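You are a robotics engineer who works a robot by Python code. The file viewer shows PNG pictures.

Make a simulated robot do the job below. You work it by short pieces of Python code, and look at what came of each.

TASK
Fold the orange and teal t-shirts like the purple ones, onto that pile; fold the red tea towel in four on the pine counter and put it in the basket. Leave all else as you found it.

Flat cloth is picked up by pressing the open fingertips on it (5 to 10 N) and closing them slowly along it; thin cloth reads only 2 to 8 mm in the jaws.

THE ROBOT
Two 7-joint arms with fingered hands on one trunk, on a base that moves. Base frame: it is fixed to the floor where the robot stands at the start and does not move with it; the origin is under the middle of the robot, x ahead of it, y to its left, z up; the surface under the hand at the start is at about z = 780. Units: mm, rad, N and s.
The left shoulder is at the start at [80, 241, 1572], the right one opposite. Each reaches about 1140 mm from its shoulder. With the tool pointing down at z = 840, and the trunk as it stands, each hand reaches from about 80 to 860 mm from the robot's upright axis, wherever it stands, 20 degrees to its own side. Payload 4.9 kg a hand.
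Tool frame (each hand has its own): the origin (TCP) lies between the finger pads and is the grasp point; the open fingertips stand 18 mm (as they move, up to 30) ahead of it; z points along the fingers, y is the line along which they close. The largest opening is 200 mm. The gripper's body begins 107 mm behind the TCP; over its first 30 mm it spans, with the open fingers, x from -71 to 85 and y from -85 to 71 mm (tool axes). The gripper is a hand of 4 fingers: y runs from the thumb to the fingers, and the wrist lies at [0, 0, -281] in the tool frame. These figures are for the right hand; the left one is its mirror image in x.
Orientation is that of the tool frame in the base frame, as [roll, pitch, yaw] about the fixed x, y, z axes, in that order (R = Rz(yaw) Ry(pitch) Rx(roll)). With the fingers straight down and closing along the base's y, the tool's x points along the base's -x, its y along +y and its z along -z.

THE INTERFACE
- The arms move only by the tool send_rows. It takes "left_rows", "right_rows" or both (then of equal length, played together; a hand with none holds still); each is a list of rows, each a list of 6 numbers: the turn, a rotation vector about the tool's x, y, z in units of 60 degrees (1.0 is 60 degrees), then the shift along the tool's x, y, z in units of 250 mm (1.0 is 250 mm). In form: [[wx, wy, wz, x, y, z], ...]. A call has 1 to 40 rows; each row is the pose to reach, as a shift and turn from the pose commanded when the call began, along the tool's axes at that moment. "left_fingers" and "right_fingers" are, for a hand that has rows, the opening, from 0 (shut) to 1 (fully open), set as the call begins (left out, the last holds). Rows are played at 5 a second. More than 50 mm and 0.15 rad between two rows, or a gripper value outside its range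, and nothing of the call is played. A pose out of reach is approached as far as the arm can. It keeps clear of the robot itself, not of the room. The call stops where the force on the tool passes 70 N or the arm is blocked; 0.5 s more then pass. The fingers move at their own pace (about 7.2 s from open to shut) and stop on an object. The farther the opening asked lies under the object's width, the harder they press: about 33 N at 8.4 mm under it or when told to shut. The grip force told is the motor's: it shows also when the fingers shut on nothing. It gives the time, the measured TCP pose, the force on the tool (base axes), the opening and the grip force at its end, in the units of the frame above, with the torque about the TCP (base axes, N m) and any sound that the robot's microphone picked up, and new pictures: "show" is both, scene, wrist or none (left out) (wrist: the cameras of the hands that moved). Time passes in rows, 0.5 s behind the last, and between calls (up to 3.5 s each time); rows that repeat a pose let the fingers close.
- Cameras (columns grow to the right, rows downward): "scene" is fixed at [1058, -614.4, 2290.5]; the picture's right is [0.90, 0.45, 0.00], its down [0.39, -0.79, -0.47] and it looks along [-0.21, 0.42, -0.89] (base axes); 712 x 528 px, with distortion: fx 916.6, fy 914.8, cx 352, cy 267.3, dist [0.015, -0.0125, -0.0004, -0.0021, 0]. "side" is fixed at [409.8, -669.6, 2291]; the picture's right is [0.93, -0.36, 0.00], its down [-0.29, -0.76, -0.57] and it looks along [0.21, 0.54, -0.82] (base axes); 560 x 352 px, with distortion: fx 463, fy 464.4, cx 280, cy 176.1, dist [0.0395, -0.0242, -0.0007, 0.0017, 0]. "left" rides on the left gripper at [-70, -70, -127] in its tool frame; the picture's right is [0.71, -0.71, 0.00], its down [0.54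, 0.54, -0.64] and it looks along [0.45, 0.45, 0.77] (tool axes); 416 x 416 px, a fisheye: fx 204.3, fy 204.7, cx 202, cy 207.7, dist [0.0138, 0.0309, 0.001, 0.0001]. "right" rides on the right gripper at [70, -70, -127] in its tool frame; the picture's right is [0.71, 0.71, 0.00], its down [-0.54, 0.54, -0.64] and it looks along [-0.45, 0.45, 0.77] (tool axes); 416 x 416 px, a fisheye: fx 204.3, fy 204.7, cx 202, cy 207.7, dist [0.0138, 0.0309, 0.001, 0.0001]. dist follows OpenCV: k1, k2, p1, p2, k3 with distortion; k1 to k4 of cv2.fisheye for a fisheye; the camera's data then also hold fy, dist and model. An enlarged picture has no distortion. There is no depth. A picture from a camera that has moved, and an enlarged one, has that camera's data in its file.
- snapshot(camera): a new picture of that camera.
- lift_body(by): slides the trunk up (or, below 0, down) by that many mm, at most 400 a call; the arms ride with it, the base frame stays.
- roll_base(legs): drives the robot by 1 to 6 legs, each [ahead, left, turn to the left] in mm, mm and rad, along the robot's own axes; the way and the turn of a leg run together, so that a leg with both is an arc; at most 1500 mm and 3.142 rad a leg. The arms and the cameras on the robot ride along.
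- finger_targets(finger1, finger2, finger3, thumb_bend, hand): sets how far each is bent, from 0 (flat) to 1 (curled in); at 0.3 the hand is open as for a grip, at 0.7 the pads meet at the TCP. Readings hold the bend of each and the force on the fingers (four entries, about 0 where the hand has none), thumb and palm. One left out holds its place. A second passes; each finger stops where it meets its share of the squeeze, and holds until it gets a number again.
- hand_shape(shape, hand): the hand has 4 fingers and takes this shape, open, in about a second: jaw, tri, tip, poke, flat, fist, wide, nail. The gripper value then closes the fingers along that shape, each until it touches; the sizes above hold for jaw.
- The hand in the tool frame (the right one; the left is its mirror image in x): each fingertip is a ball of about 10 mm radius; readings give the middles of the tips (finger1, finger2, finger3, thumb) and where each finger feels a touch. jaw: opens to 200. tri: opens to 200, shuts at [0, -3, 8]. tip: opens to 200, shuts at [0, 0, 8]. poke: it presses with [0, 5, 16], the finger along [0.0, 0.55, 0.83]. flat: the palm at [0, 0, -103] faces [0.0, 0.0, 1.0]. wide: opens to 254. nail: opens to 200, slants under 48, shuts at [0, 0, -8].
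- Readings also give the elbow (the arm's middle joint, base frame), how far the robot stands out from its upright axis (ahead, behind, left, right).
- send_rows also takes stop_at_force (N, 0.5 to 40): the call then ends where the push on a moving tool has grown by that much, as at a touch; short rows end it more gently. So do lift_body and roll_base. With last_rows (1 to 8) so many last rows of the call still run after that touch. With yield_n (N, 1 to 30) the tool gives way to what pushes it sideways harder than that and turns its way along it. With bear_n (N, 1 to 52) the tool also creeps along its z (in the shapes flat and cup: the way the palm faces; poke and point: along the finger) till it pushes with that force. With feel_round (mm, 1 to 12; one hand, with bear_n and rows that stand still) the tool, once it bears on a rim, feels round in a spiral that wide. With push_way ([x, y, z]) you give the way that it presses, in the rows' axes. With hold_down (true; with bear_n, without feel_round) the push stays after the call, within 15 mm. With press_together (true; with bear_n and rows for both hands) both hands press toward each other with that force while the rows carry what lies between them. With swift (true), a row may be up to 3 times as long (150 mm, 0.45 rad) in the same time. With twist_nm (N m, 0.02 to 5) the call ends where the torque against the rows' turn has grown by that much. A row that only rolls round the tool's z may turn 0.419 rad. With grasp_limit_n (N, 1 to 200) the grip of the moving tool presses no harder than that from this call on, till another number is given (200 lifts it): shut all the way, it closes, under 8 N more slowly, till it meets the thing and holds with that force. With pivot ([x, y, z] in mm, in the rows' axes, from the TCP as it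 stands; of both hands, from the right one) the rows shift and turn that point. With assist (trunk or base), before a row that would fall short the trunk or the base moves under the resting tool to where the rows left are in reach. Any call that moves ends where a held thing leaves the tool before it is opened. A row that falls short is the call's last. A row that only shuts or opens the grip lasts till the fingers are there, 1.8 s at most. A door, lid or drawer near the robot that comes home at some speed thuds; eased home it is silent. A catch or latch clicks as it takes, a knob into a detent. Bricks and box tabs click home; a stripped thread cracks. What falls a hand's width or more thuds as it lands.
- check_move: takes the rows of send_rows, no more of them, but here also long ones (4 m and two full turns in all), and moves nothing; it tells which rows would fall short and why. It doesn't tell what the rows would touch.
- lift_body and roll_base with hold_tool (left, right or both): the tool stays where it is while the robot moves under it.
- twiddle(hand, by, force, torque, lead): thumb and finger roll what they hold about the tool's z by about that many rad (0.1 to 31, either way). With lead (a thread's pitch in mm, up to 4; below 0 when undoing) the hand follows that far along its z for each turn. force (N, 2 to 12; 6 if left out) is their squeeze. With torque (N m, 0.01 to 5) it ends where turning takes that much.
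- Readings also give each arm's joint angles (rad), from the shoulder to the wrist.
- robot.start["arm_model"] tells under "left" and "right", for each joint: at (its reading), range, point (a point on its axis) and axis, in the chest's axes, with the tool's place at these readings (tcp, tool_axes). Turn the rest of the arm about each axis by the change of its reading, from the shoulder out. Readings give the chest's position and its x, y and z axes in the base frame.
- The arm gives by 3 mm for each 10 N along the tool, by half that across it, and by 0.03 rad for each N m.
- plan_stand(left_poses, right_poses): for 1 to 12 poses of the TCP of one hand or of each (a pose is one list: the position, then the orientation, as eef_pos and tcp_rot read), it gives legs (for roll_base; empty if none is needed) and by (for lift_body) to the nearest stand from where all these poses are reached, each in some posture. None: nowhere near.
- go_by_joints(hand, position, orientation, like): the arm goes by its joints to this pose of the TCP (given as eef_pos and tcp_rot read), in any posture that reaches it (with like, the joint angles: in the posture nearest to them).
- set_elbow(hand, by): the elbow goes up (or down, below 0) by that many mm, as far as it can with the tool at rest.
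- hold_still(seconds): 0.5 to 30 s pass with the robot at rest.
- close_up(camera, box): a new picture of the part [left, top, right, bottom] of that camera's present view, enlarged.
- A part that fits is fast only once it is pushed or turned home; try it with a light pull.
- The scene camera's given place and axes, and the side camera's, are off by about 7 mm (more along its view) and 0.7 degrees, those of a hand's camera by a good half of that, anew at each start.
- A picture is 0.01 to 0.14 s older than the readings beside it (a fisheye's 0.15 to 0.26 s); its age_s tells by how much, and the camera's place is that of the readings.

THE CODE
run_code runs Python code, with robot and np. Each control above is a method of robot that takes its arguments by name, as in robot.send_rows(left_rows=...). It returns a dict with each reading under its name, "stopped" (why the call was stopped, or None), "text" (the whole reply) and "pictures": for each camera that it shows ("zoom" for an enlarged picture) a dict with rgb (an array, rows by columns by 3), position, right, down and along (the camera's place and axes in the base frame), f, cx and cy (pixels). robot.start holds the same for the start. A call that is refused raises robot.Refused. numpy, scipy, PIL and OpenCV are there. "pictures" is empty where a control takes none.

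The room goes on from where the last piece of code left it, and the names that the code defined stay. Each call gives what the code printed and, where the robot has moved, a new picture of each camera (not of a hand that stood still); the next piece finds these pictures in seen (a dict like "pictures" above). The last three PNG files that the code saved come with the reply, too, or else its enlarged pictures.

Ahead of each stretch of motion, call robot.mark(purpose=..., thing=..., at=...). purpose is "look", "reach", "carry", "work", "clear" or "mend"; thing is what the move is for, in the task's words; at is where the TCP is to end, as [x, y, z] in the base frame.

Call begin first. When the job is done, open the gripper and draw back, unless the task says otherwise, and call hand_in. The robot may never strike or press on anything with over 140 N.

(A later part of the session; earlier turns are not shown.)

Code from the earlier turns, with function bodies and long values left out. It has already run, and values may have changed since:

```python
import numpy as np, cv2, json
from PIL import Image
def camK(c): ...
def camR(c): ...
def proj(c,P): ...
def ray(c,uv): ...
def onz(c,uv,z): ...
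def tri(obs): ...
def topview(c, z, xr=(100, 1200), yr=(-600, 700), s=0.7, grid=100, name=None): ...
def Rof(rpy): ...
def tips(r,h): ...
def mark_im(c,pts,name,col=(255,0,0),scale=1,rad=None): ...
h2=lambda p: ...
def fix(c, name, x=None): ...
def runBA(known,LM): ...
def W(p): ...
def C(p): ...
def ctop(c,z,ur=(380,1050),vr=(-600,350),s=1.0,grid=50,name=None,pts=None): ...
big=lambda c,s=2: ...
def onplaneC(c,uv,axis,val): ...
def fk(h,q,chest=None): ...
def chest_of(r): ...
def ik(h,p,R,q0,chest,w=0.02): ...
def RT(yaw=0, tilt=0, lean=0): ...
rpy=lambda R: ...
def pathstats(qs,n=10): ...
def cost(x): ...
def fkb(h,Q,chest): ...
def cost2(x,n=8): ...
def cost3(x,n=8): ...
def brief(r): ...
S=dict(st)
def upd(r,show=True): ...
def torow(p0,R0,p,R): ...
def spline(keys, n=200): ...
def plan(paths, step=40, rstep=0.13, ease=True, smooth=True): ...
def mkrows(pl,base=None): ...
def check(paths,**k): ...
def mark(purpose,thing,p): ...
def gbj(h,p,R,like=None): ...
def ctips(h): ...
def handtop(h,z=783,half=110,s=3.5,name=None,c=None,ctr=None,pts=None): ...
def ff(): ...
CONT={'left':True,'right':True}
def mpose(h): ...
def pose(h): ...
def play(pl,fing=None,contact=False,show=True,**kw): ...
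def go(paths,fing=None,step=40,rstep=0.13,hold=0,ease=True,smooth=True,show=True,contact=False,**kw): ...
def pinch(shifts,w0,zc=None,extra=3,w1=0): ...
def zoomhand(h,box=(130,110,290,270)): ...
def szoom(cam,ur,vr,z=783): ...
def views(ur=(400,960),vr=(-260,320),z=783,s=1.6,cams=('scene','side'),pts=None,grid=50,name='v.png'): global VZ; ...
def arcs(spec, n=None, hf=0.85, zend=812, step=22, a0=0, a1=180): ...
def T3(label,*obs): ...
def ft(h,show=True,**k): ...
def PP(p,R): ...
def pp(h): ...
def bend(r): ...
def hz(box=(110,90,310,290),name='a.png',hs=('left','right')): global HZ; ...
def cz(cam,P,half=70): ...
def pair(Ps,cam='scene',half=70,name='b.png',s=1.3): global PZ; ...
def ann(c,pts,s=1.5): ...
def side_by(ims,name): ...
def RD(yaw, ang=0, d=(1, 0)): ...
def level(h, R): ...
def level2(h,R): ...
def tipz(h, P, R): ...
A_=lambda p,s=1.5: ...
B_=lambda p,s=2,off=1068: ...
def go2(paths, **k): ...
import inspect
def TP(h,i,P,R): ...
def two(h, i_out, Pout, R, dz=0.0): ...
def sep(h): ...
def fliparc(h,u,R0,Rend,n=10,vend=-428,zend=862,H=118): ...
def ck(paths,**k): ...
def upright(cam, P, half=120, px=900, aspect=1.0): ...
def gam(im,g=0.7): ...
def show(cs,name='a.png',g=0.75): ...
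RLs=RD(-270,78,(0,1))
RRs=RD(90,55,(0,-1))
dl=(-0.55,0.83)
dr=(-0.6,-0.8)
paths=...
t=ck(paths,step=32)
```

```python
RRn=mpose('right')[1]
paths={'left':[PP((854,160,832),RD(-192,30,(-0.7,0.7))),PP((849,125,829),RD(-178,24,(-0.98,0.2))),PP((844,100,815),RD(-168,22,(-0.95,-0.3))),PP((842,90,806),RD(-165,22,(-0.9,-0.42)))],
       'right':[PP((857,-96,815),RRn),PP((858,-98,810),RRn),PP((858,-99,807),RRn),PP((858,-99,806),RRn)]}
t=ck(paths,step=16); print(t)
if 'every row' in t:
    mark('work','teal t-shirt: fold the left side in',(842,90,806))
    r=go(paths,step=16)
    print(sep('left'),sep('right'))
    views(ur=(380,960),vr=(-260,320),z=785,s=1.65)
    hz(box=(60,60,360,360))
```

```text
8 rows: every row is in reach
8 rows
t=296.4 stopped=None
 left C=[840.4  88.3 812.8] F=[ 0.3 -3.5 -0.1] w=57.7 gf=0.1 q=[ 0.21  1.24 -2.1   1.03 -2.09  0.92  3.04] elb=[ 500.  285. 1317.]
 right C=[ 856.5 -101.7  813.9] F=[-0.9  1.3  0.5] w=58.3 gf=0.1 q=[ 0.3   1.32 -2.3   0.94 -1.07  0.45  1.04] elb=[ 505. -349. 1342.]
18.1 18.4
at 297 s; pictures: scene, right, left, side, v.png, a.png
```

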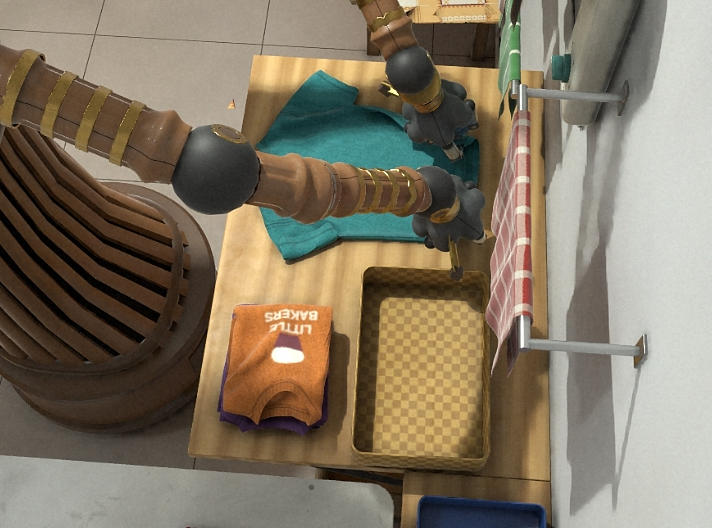

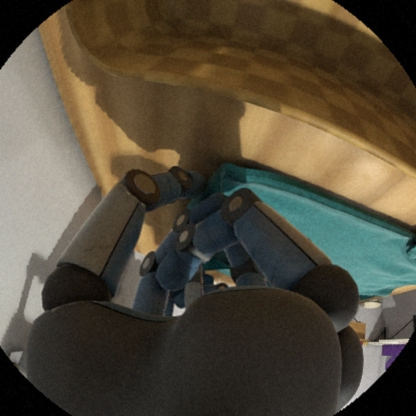

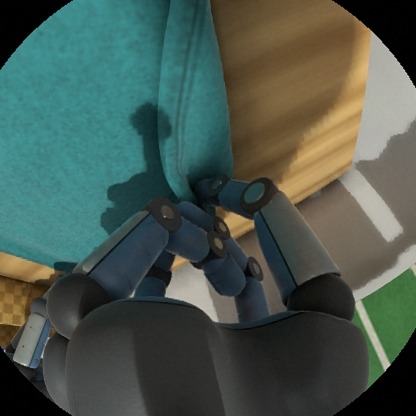

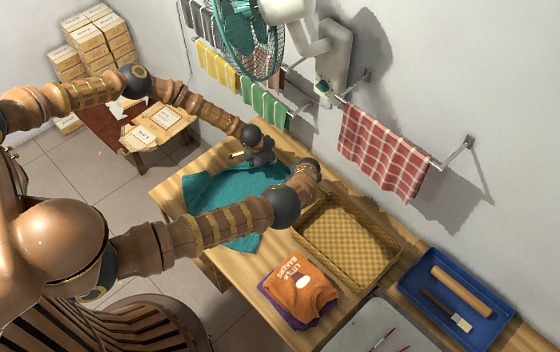

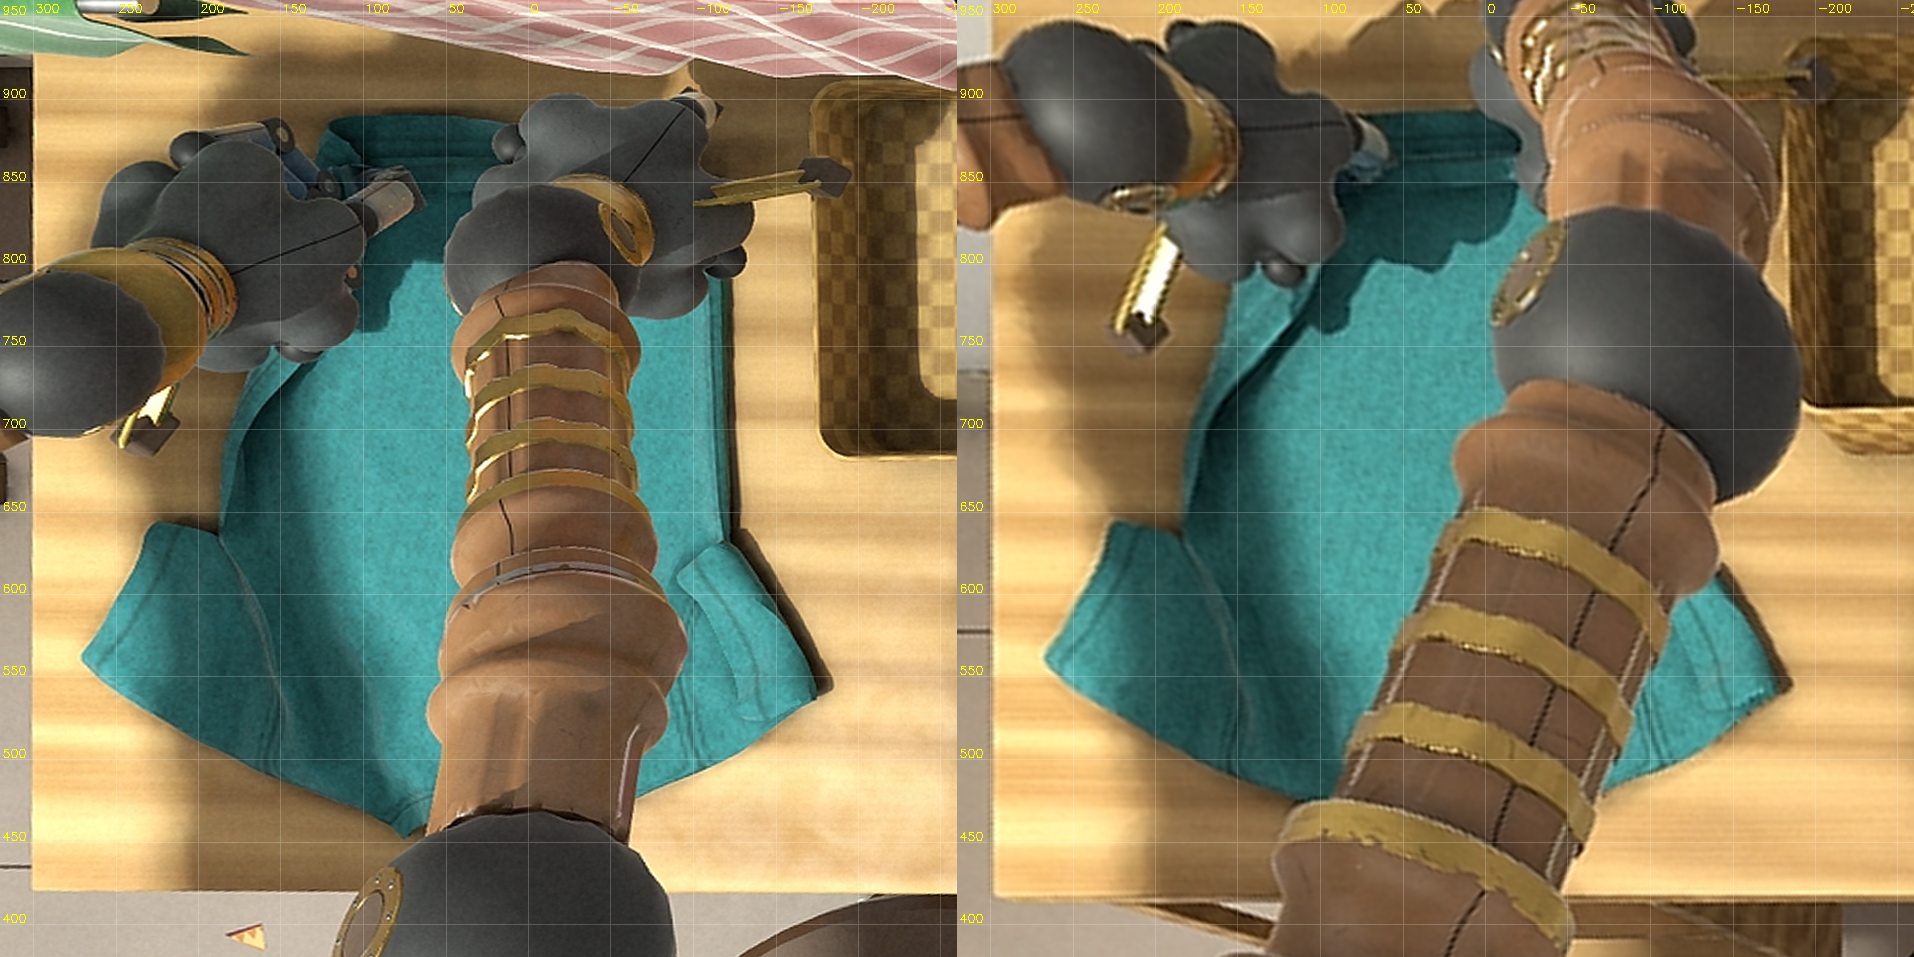

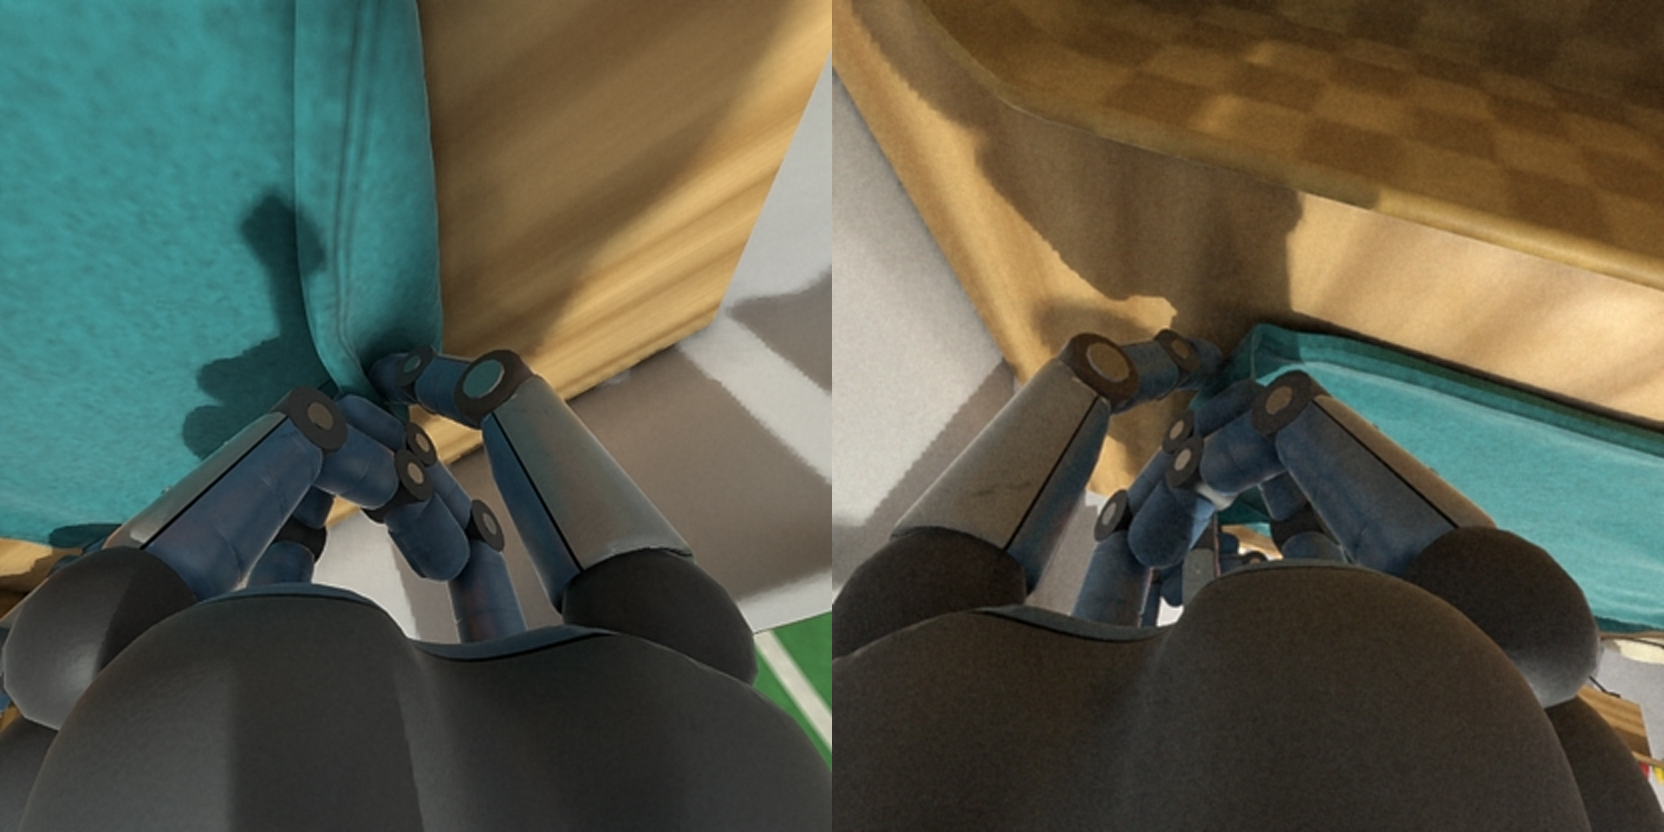

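```python
mark('clear','teal t-shirt: left hem corner',(835,92,870))
ft('left',thumb_bend=bend(44),finger2=bend(26))
p,R=mpose('left')
paths={'left':[(p+[-12,2,62],R)]}
t=ck(paths); print(t)
r=go2(paths,step=25)
print(S['left_fingertips'],S['left_bend'])
views(ur=(380,960),vr=(-260,320),z=785,s=1.65)
hz(box=(60,20,360,320),hs=('left',))
```

```text
t 297.9 left [[26.3, 0.1, -61.4], [-0.1, 26.4, 7.9], [-15.7, 0.3, -32.7], [0.0, -43.6, 8.4]] [1.0, 0.63, 0.88, 0.57] [0.1, 0.1, 0.1, 0.1, 0.0, 0.0] gf 0.1 w 71.6 F [ 0.3 -3.3  1.2] z 813.3
2 rows: every row is in reach
3 rows
t=298.7 stopped=stopped in row 3 (left hand): the held thing left the tool; the commanded pose is now the measured one
 left C=[832.5  90.4 856.4] F=[-0.1 -0.5  2.7] w=68.2 gf=0.1 q=[ 0.31  1.24 -1.98  1.18 -2.19  1.06  3.03] elb=[ 495.  321. 1321.]
 right C=[ 855.8 -101.1  813.8] F=[ 0.3  1.5 -1. ] w=58.3 gf=0.1 q=[ 0.3   1.32 -2.29  0.93 -1.07  0.45  1.04] elb=[ 504. -348. 1342.]
1 rows
t=300.3 stopped=None
 left C=[827.7  90.1 874.8] F=[ 1.1 -1.9  1.4] w=68.2 gf=0.1 q=[ 0.34  1.24 -1.93  1.24 -2.22  1.12  3.03] elb=[ 493.  334. 1322.]
 right C=[ 855.5 -101.7  812.9] F=[ 0.4 -0.3 -0.1] w=58.3 gf=0.0 q=[ 0.3   1.31 -2.3   0.94 -1.07  0.45  1.04] elb=[ 504. -349. 1342.]
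[[26.3, 0.1, -61.4], [-0.1, 26.4, 7.9], [-15.7, 0.3, -32.7], [0.9, -40.4, 5.3]] [1.0, 0.63, 0.88, 0.56]
at 300 s; pictures: scene, left, side, v.png, a.png
```

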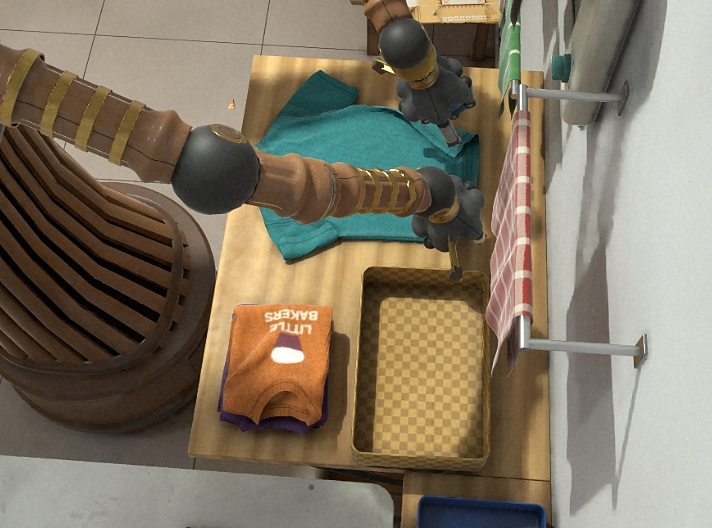

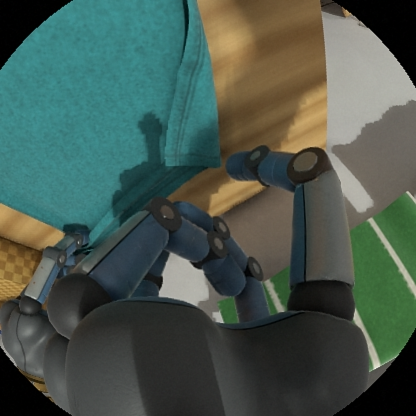

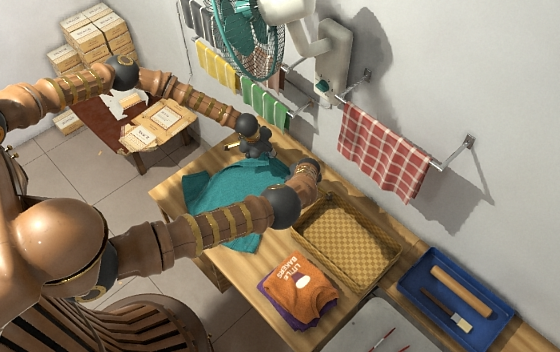

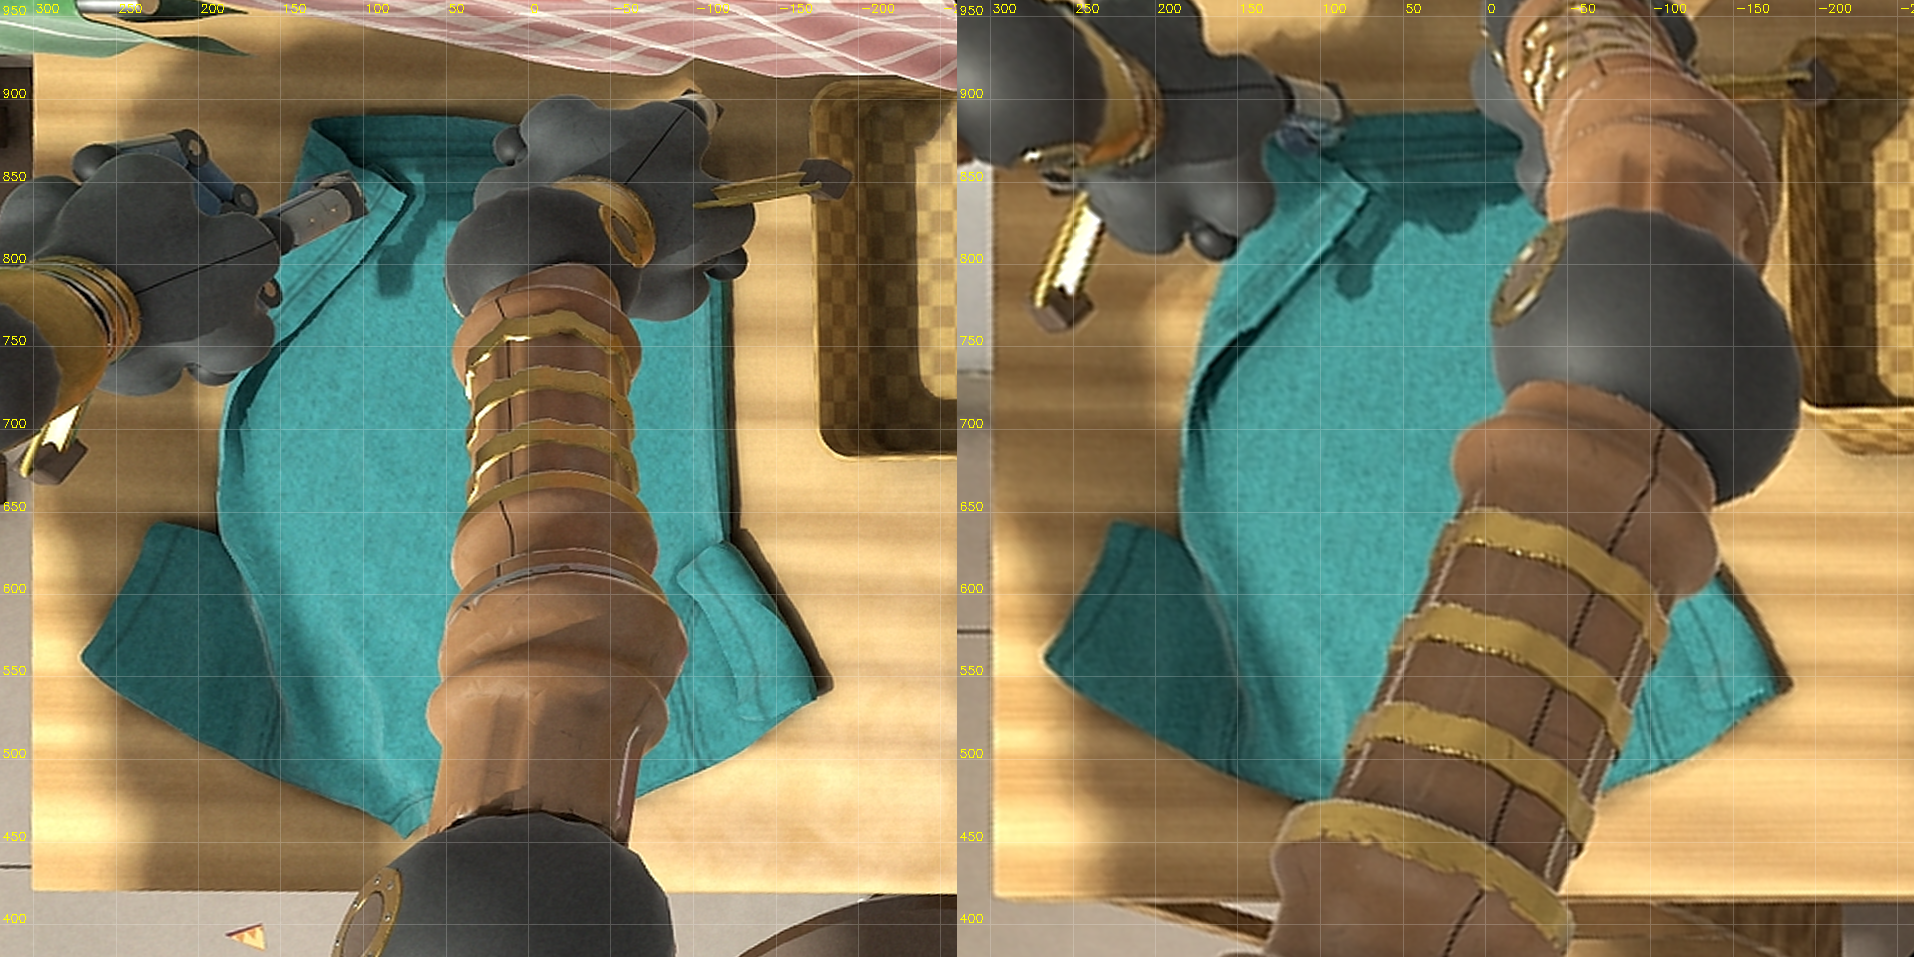

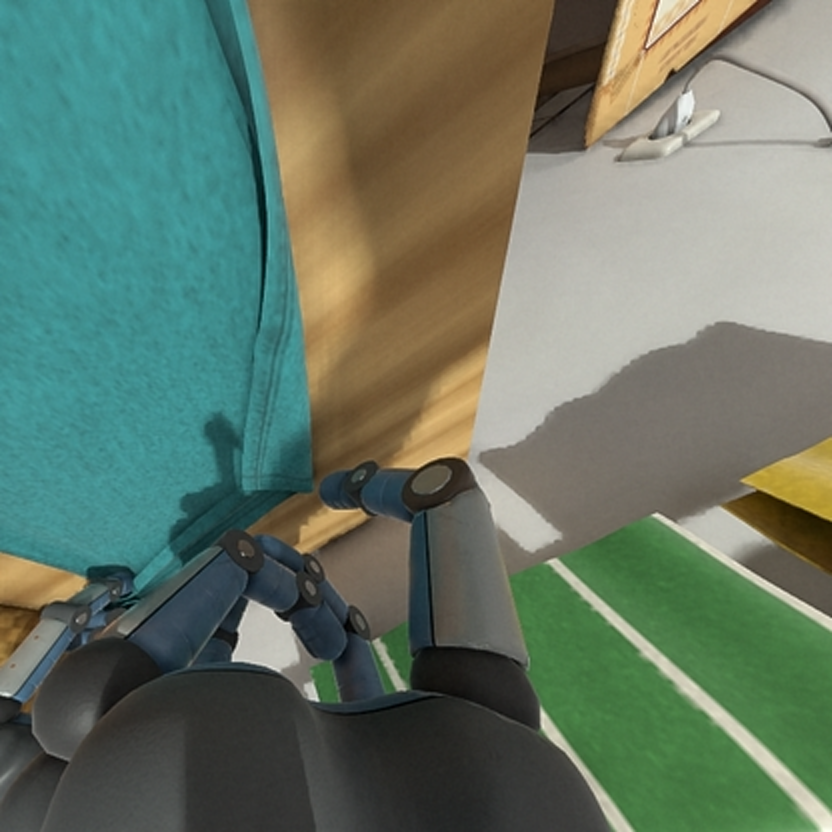

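```python
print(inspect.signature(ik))
RLc=RT(-166,8,0)
mark('reach','teal t-shirt: left cuff',(572,222,800))
g=PP((573,218,850),RLc)
r=gbj('left',g[0],g[1],like=[0.9,1.15,-2.3,1.75,0.2,-0.9,0.4])
CONT['left']=False
A=handtop('left',z=784,half=90,s=4.5,ctr=(580,220))
b=cz('scene',(580,-130,790),70); c_=cz('side',(580,-130,790),70)
Image.fromarray(A).save('a.png'); Image.fromarray(np.hstack([cv2.resize(b['rgb'],(950,704)),cv2.resize(c_['rgb'],(1040,650))[np.clip(np.arange(704),0,649)]])).save('b.png')
```

```text
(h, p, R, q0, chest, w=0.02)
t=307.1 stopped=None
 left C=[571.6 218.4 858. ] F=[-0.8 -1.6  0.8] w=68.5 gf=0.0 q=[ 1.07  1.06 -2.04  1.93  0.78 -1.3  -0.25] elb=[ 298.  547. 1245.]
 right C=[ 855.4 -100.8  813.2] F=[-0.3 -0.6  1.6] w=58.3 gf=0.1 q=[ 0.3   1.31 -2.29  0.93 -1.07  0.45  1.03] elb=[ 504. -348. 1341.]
at 307 s; pictures: scene, left, side, a.png, b.png
```

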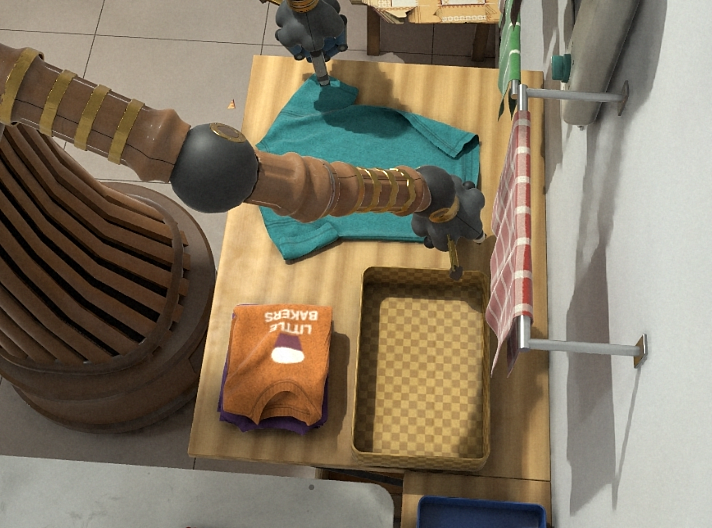

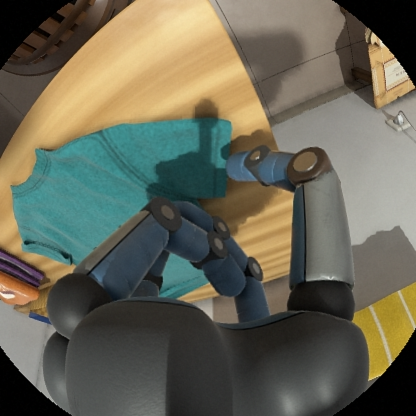

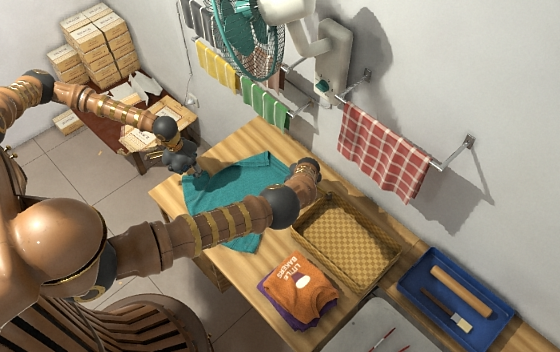

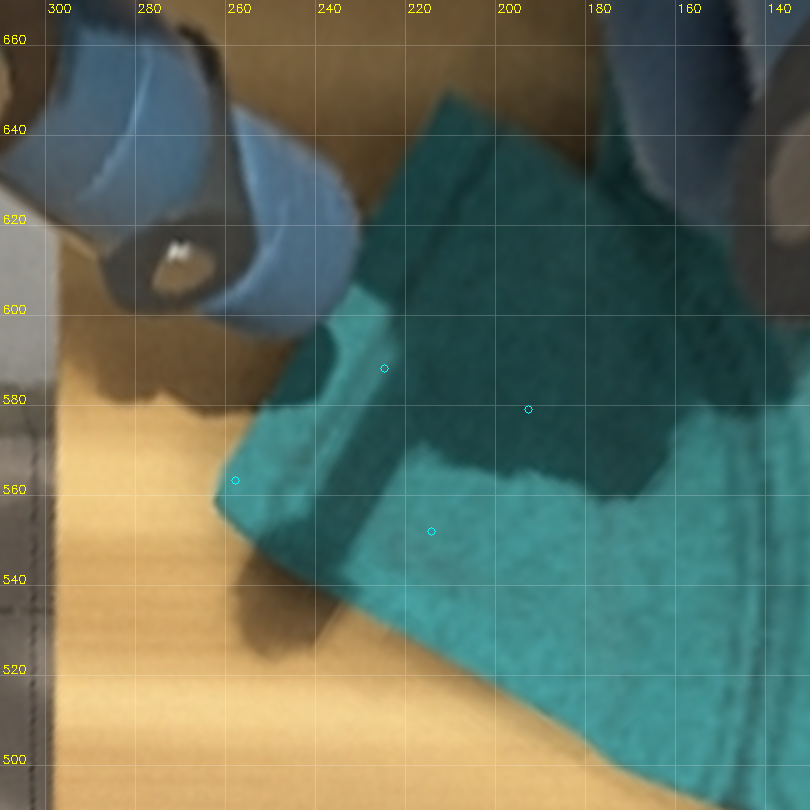

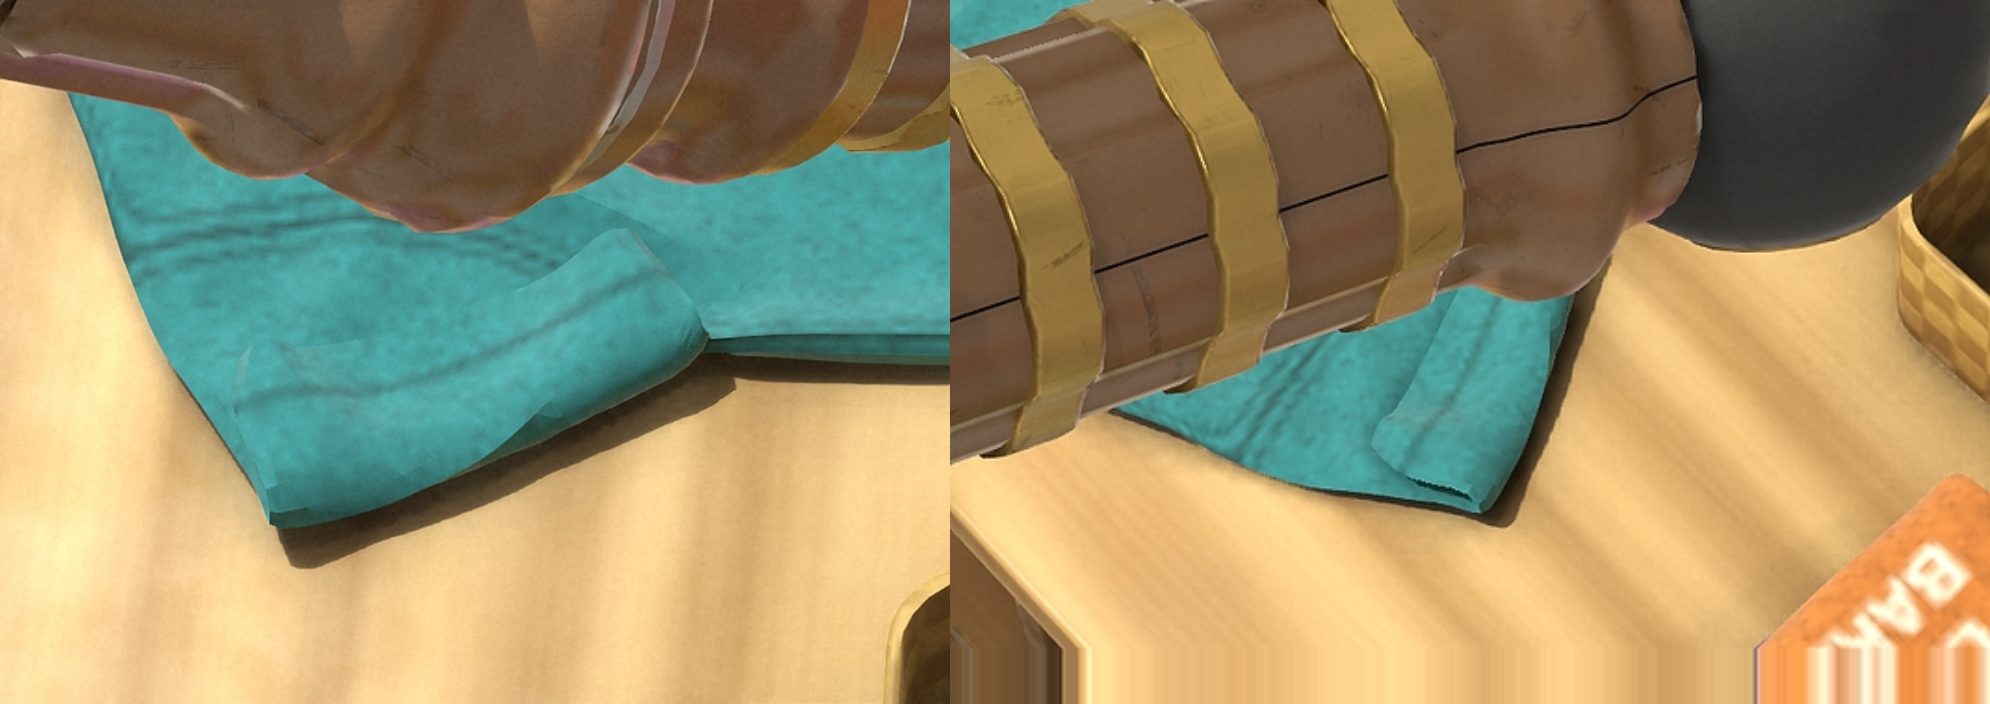

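```python
dr=(-0.8,-0.6)
paths={'right':[PP((855,-82,826),RD(42,24,(-0.65,-0.76))),PP((849,-45,830),RD(15,23,(-0.7,-0.7))),PP((844,-16,816),RD(-8,22,dr)),PP((841,-5,806),RD(-20,22,dr))]}
t=ck(paths,step=16); print(t)
if 'every row' in t:
    mark('work','teal t-shirt: fold the right side in',(841,-5,806))
    r=go(paths,step=16)
    print(sep('right'))
    views(ur=(380,960),vr=(-260,320),z=785,s=1.65)
    hz(box=(60,20,360,320),hs=('right',))
```

```text
11 rows: every row is in reach
11 rows
t=309.8 stopped=None
 left C=[571.8 218.4 858.1] F=[-1.2 -2.  -0.1] w=68.5 gf=0.0 q=[ 1.07  1.06 -2.04  1.93  0.78 -1.3  -0.25] elb=[ 298.  547. 1245.]
 right C=[838.7  -6.8 813.8] F=[-1.5  1.1  1.2] w=58.3 gf=0.0 q=[ 0.2   1.27 -2.17  1.   -1.7   0.54  2.94] elb=[ 508. -299. 1328.]
19.6
at 310 s; pictures: scene, right, side, v.png, a.png
```

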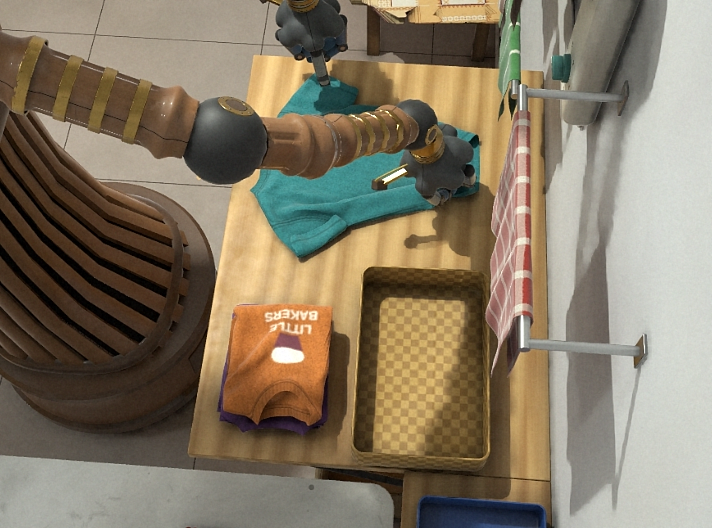

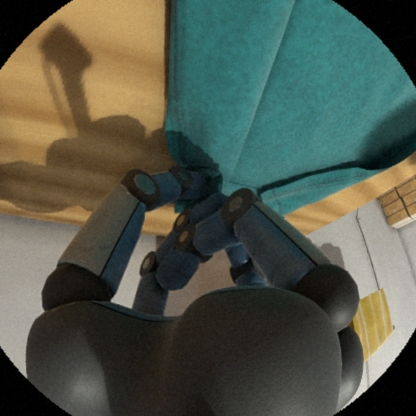

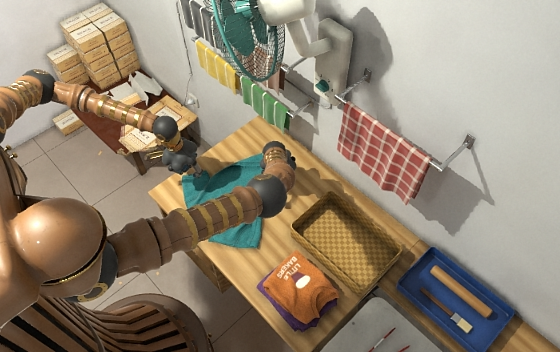

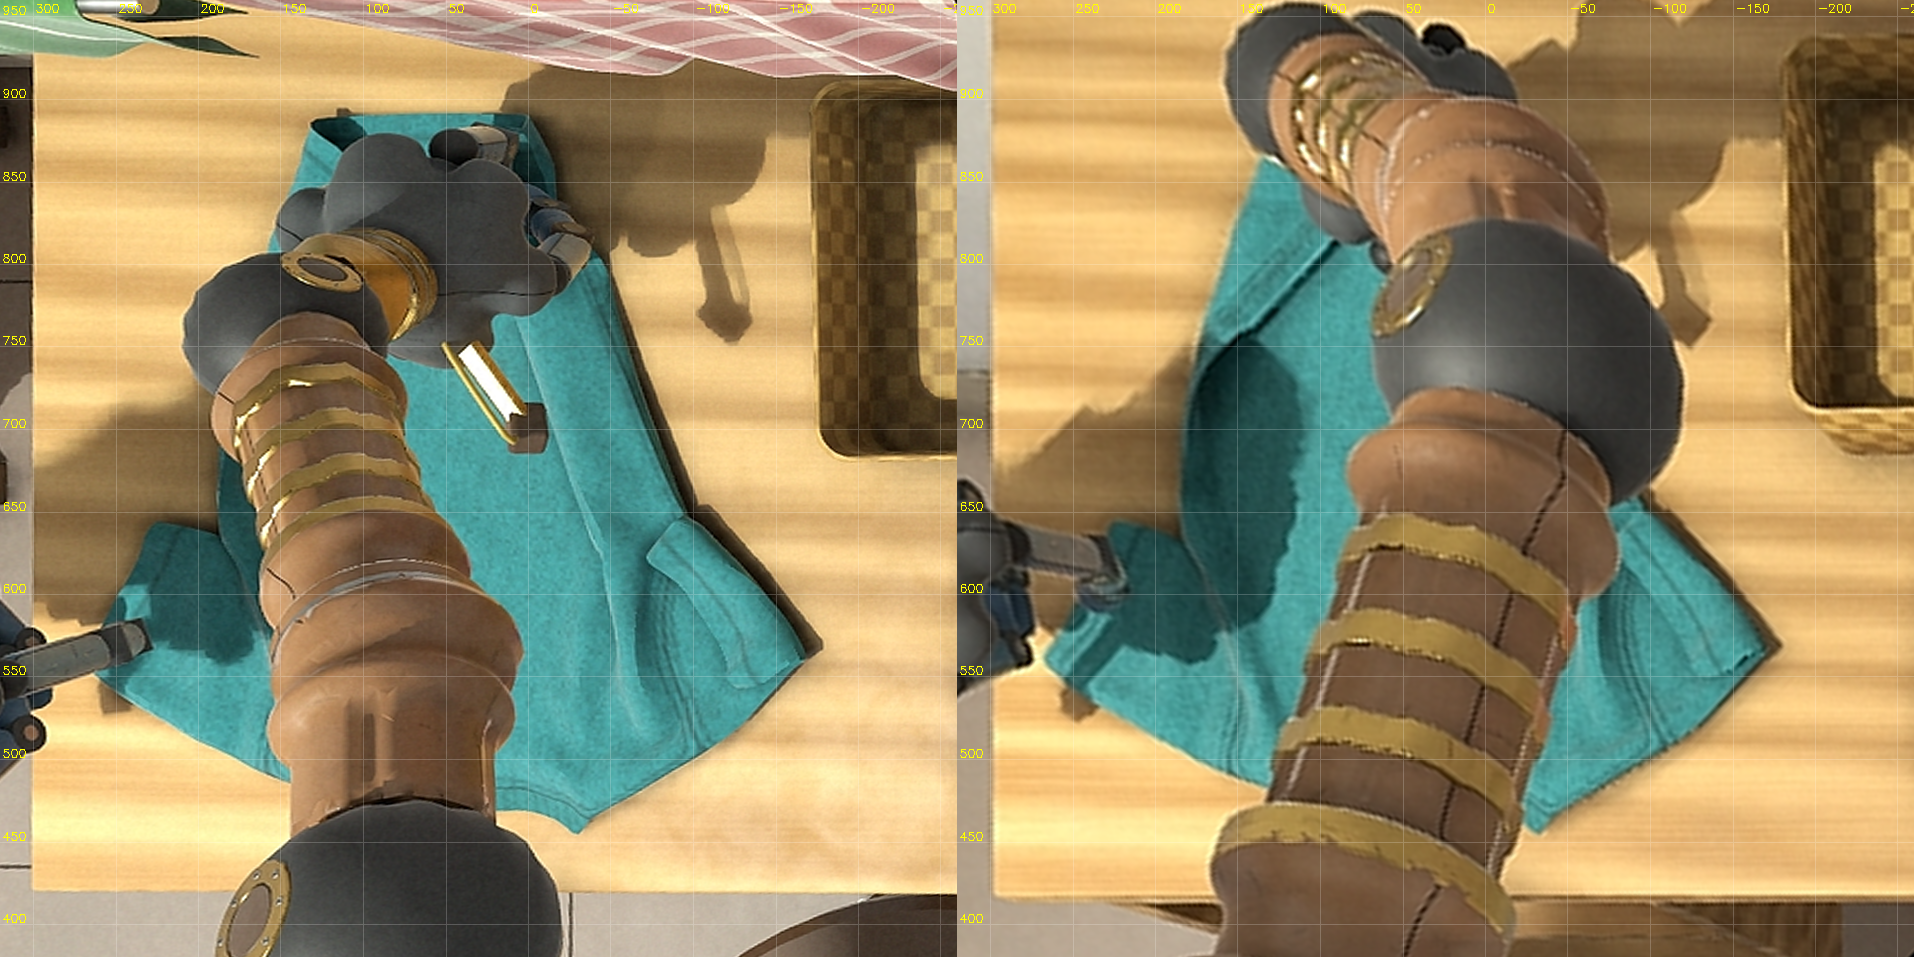

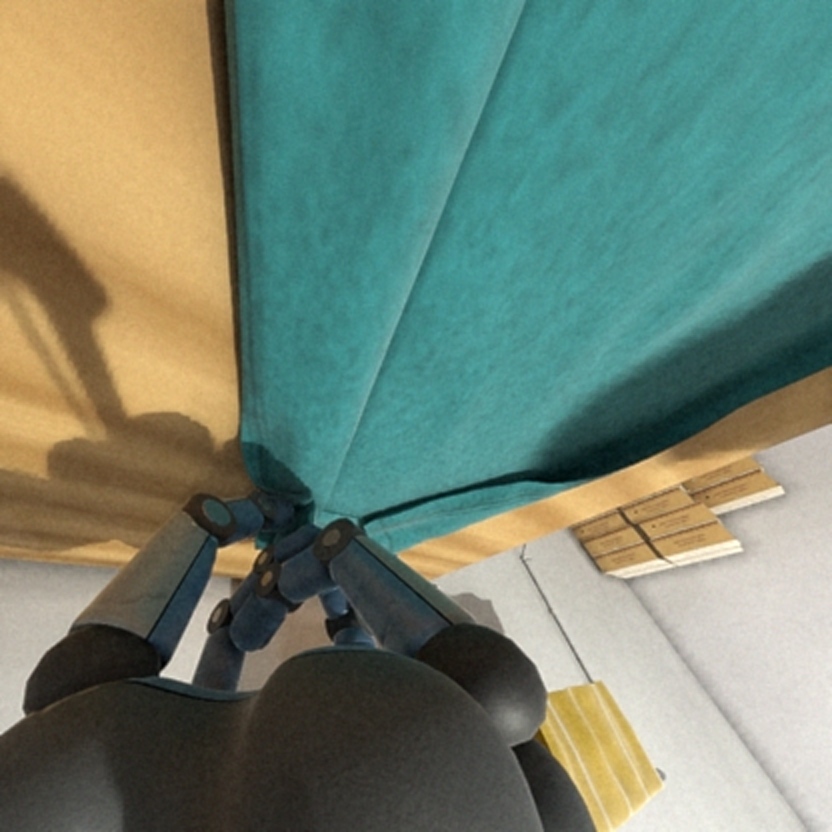

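```python
d2=(-0.7,-0.7)
paths={'right':[PP((848,-45,822),RD(0,23,d2)),PP((858,-96,826),RD(18,24,d2)),PP((855,-84,858),RD(14,24,d2)),PP((850,-45,876),RD(5,23,d2))]}
t=ck(paths,step=20); print(t)
if 'every row' in t:
    mark('mend','teal t-shirt: fold the right side in anew',(841,-5,806))
    r=go(paths,step=20)
    print(sep('right'))
    views(ur=(380,960),vr=(-260,320),z=785,s=1.65)
    hz(box=(60,20,360,320),hs=('right',))
```

```text
11 rows: every row is in reach
11 rows
t=313.1 stopped=None
 left C=[571.8 218.3 858.1] F=[-1.1 -1.9 -0.1] w=68.5 gf=0.0 q=[ 1.07  1.06 -2.04  1.93  0.78 -1.3  -0.25] elb=[ 298.  547. 1245.]
 right C=[847.7 -49.  882.9] F=[-0.9  1.7  0.3] w=58.3 gf=0.0 q=[ 0.35  1.37 -2.12  1.16 -1.6   0.59  2.38] elb=[ 510. -364. 1371.]
19.6
at 313 s; pictures: scene, right, side, v.png, a.png
```

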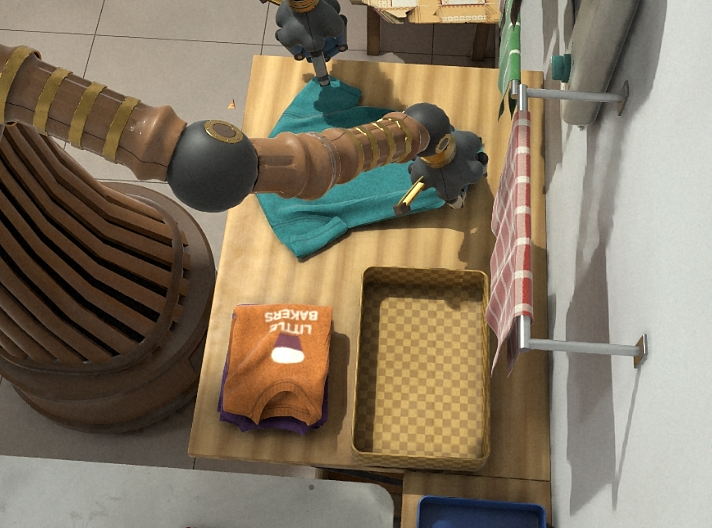

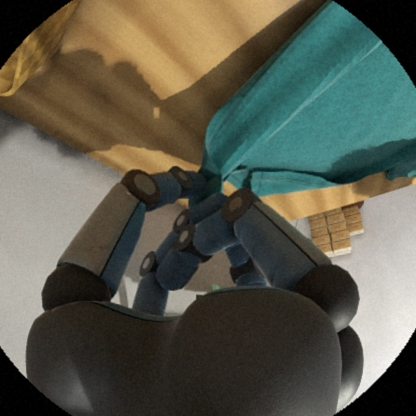

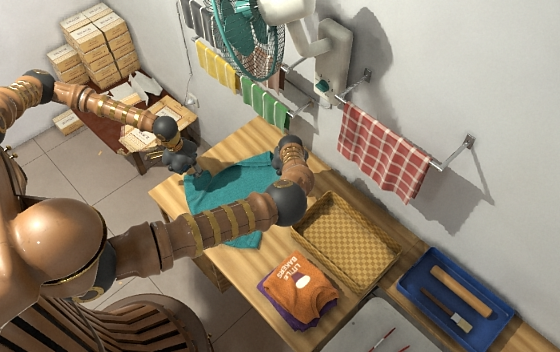

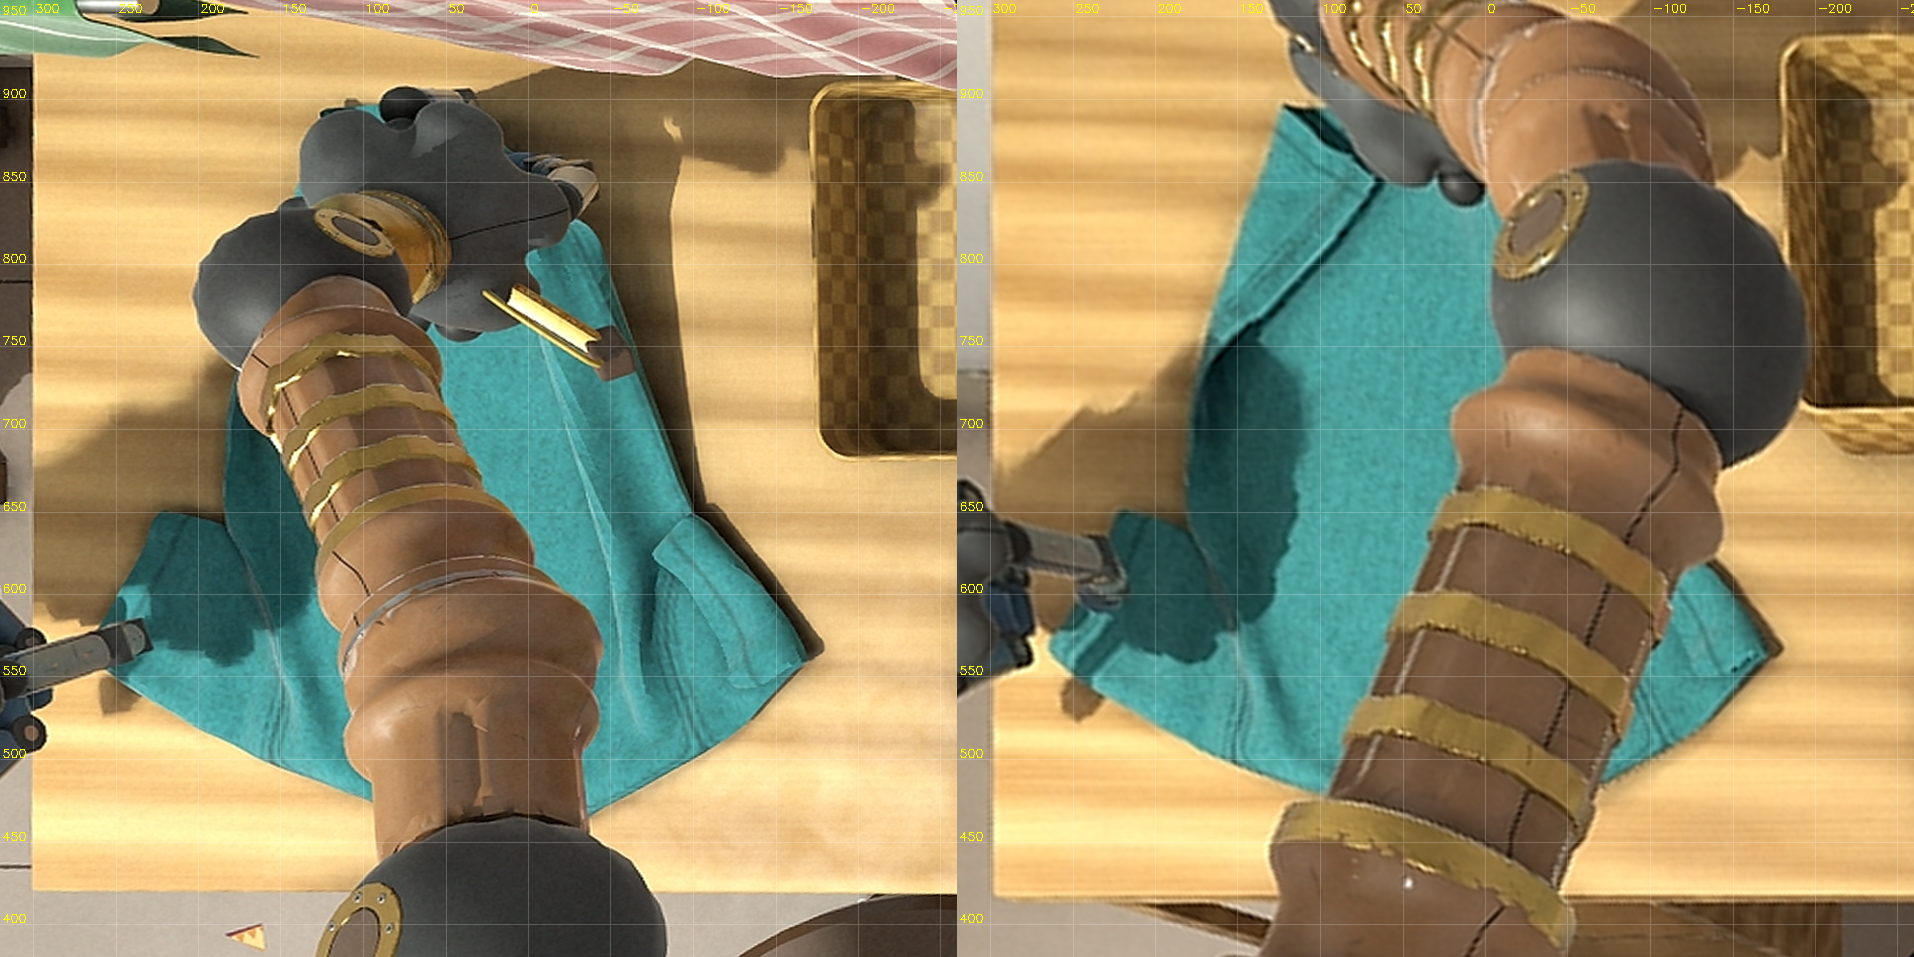

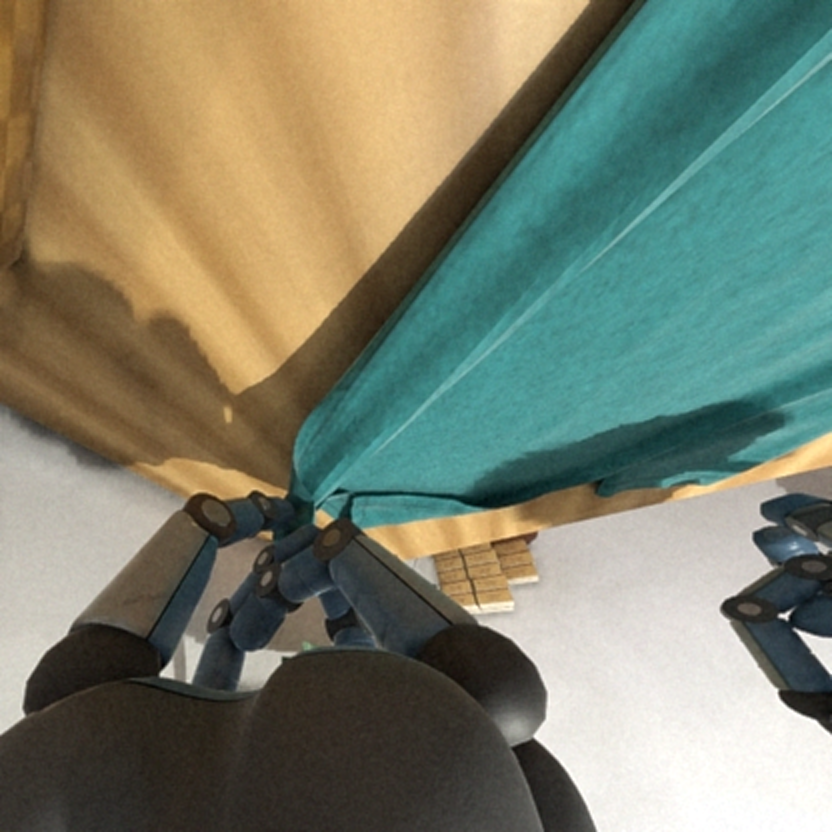

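```python
paths={'right':[PP((856,-85,850),RD(18,24,d2)),PP((862,-112,810),RD(32,24,d2))],'left':[PP((574,220,835),RLc),PP((575,220,822),RLc)]}
t=ck(paths,step=22); print(t)
if 'every row' in t:
    r=go(paths,step=22)
    print(sep('right'))
    views(ur=(380,960),vr=(-260,320),z=785,s=1.65)
    A=handtop('left',z=786,half=90,s=4.5,ctr=(580,220))
    Image.fromarray(A).save('a.png')
```

```text
5 rows: every row is in reach
5 rows
t=314.7 stopped=None
 left C=[573.8 219.3 830.3] F=[-0.6 -2.2  1.8] w=68.5 gf=0.0 q=[ 1.07  1.03 -2.06  1.87  0.76 -1.26 -0.27] elb=[ 296.  540. 1234.]
 right C=[ 860.1 -114.4  817.1] F=[-1.8  0.9  2. ] w=58.3 gf=0.1 q=[ 0.4   1.23 -2.08  0.98 -1.52  0.55  1.64] elb=[ 486. -379. 1313.]
19.6
at 315 s; pictures: scene, right, left, side, v.png, a.png
```

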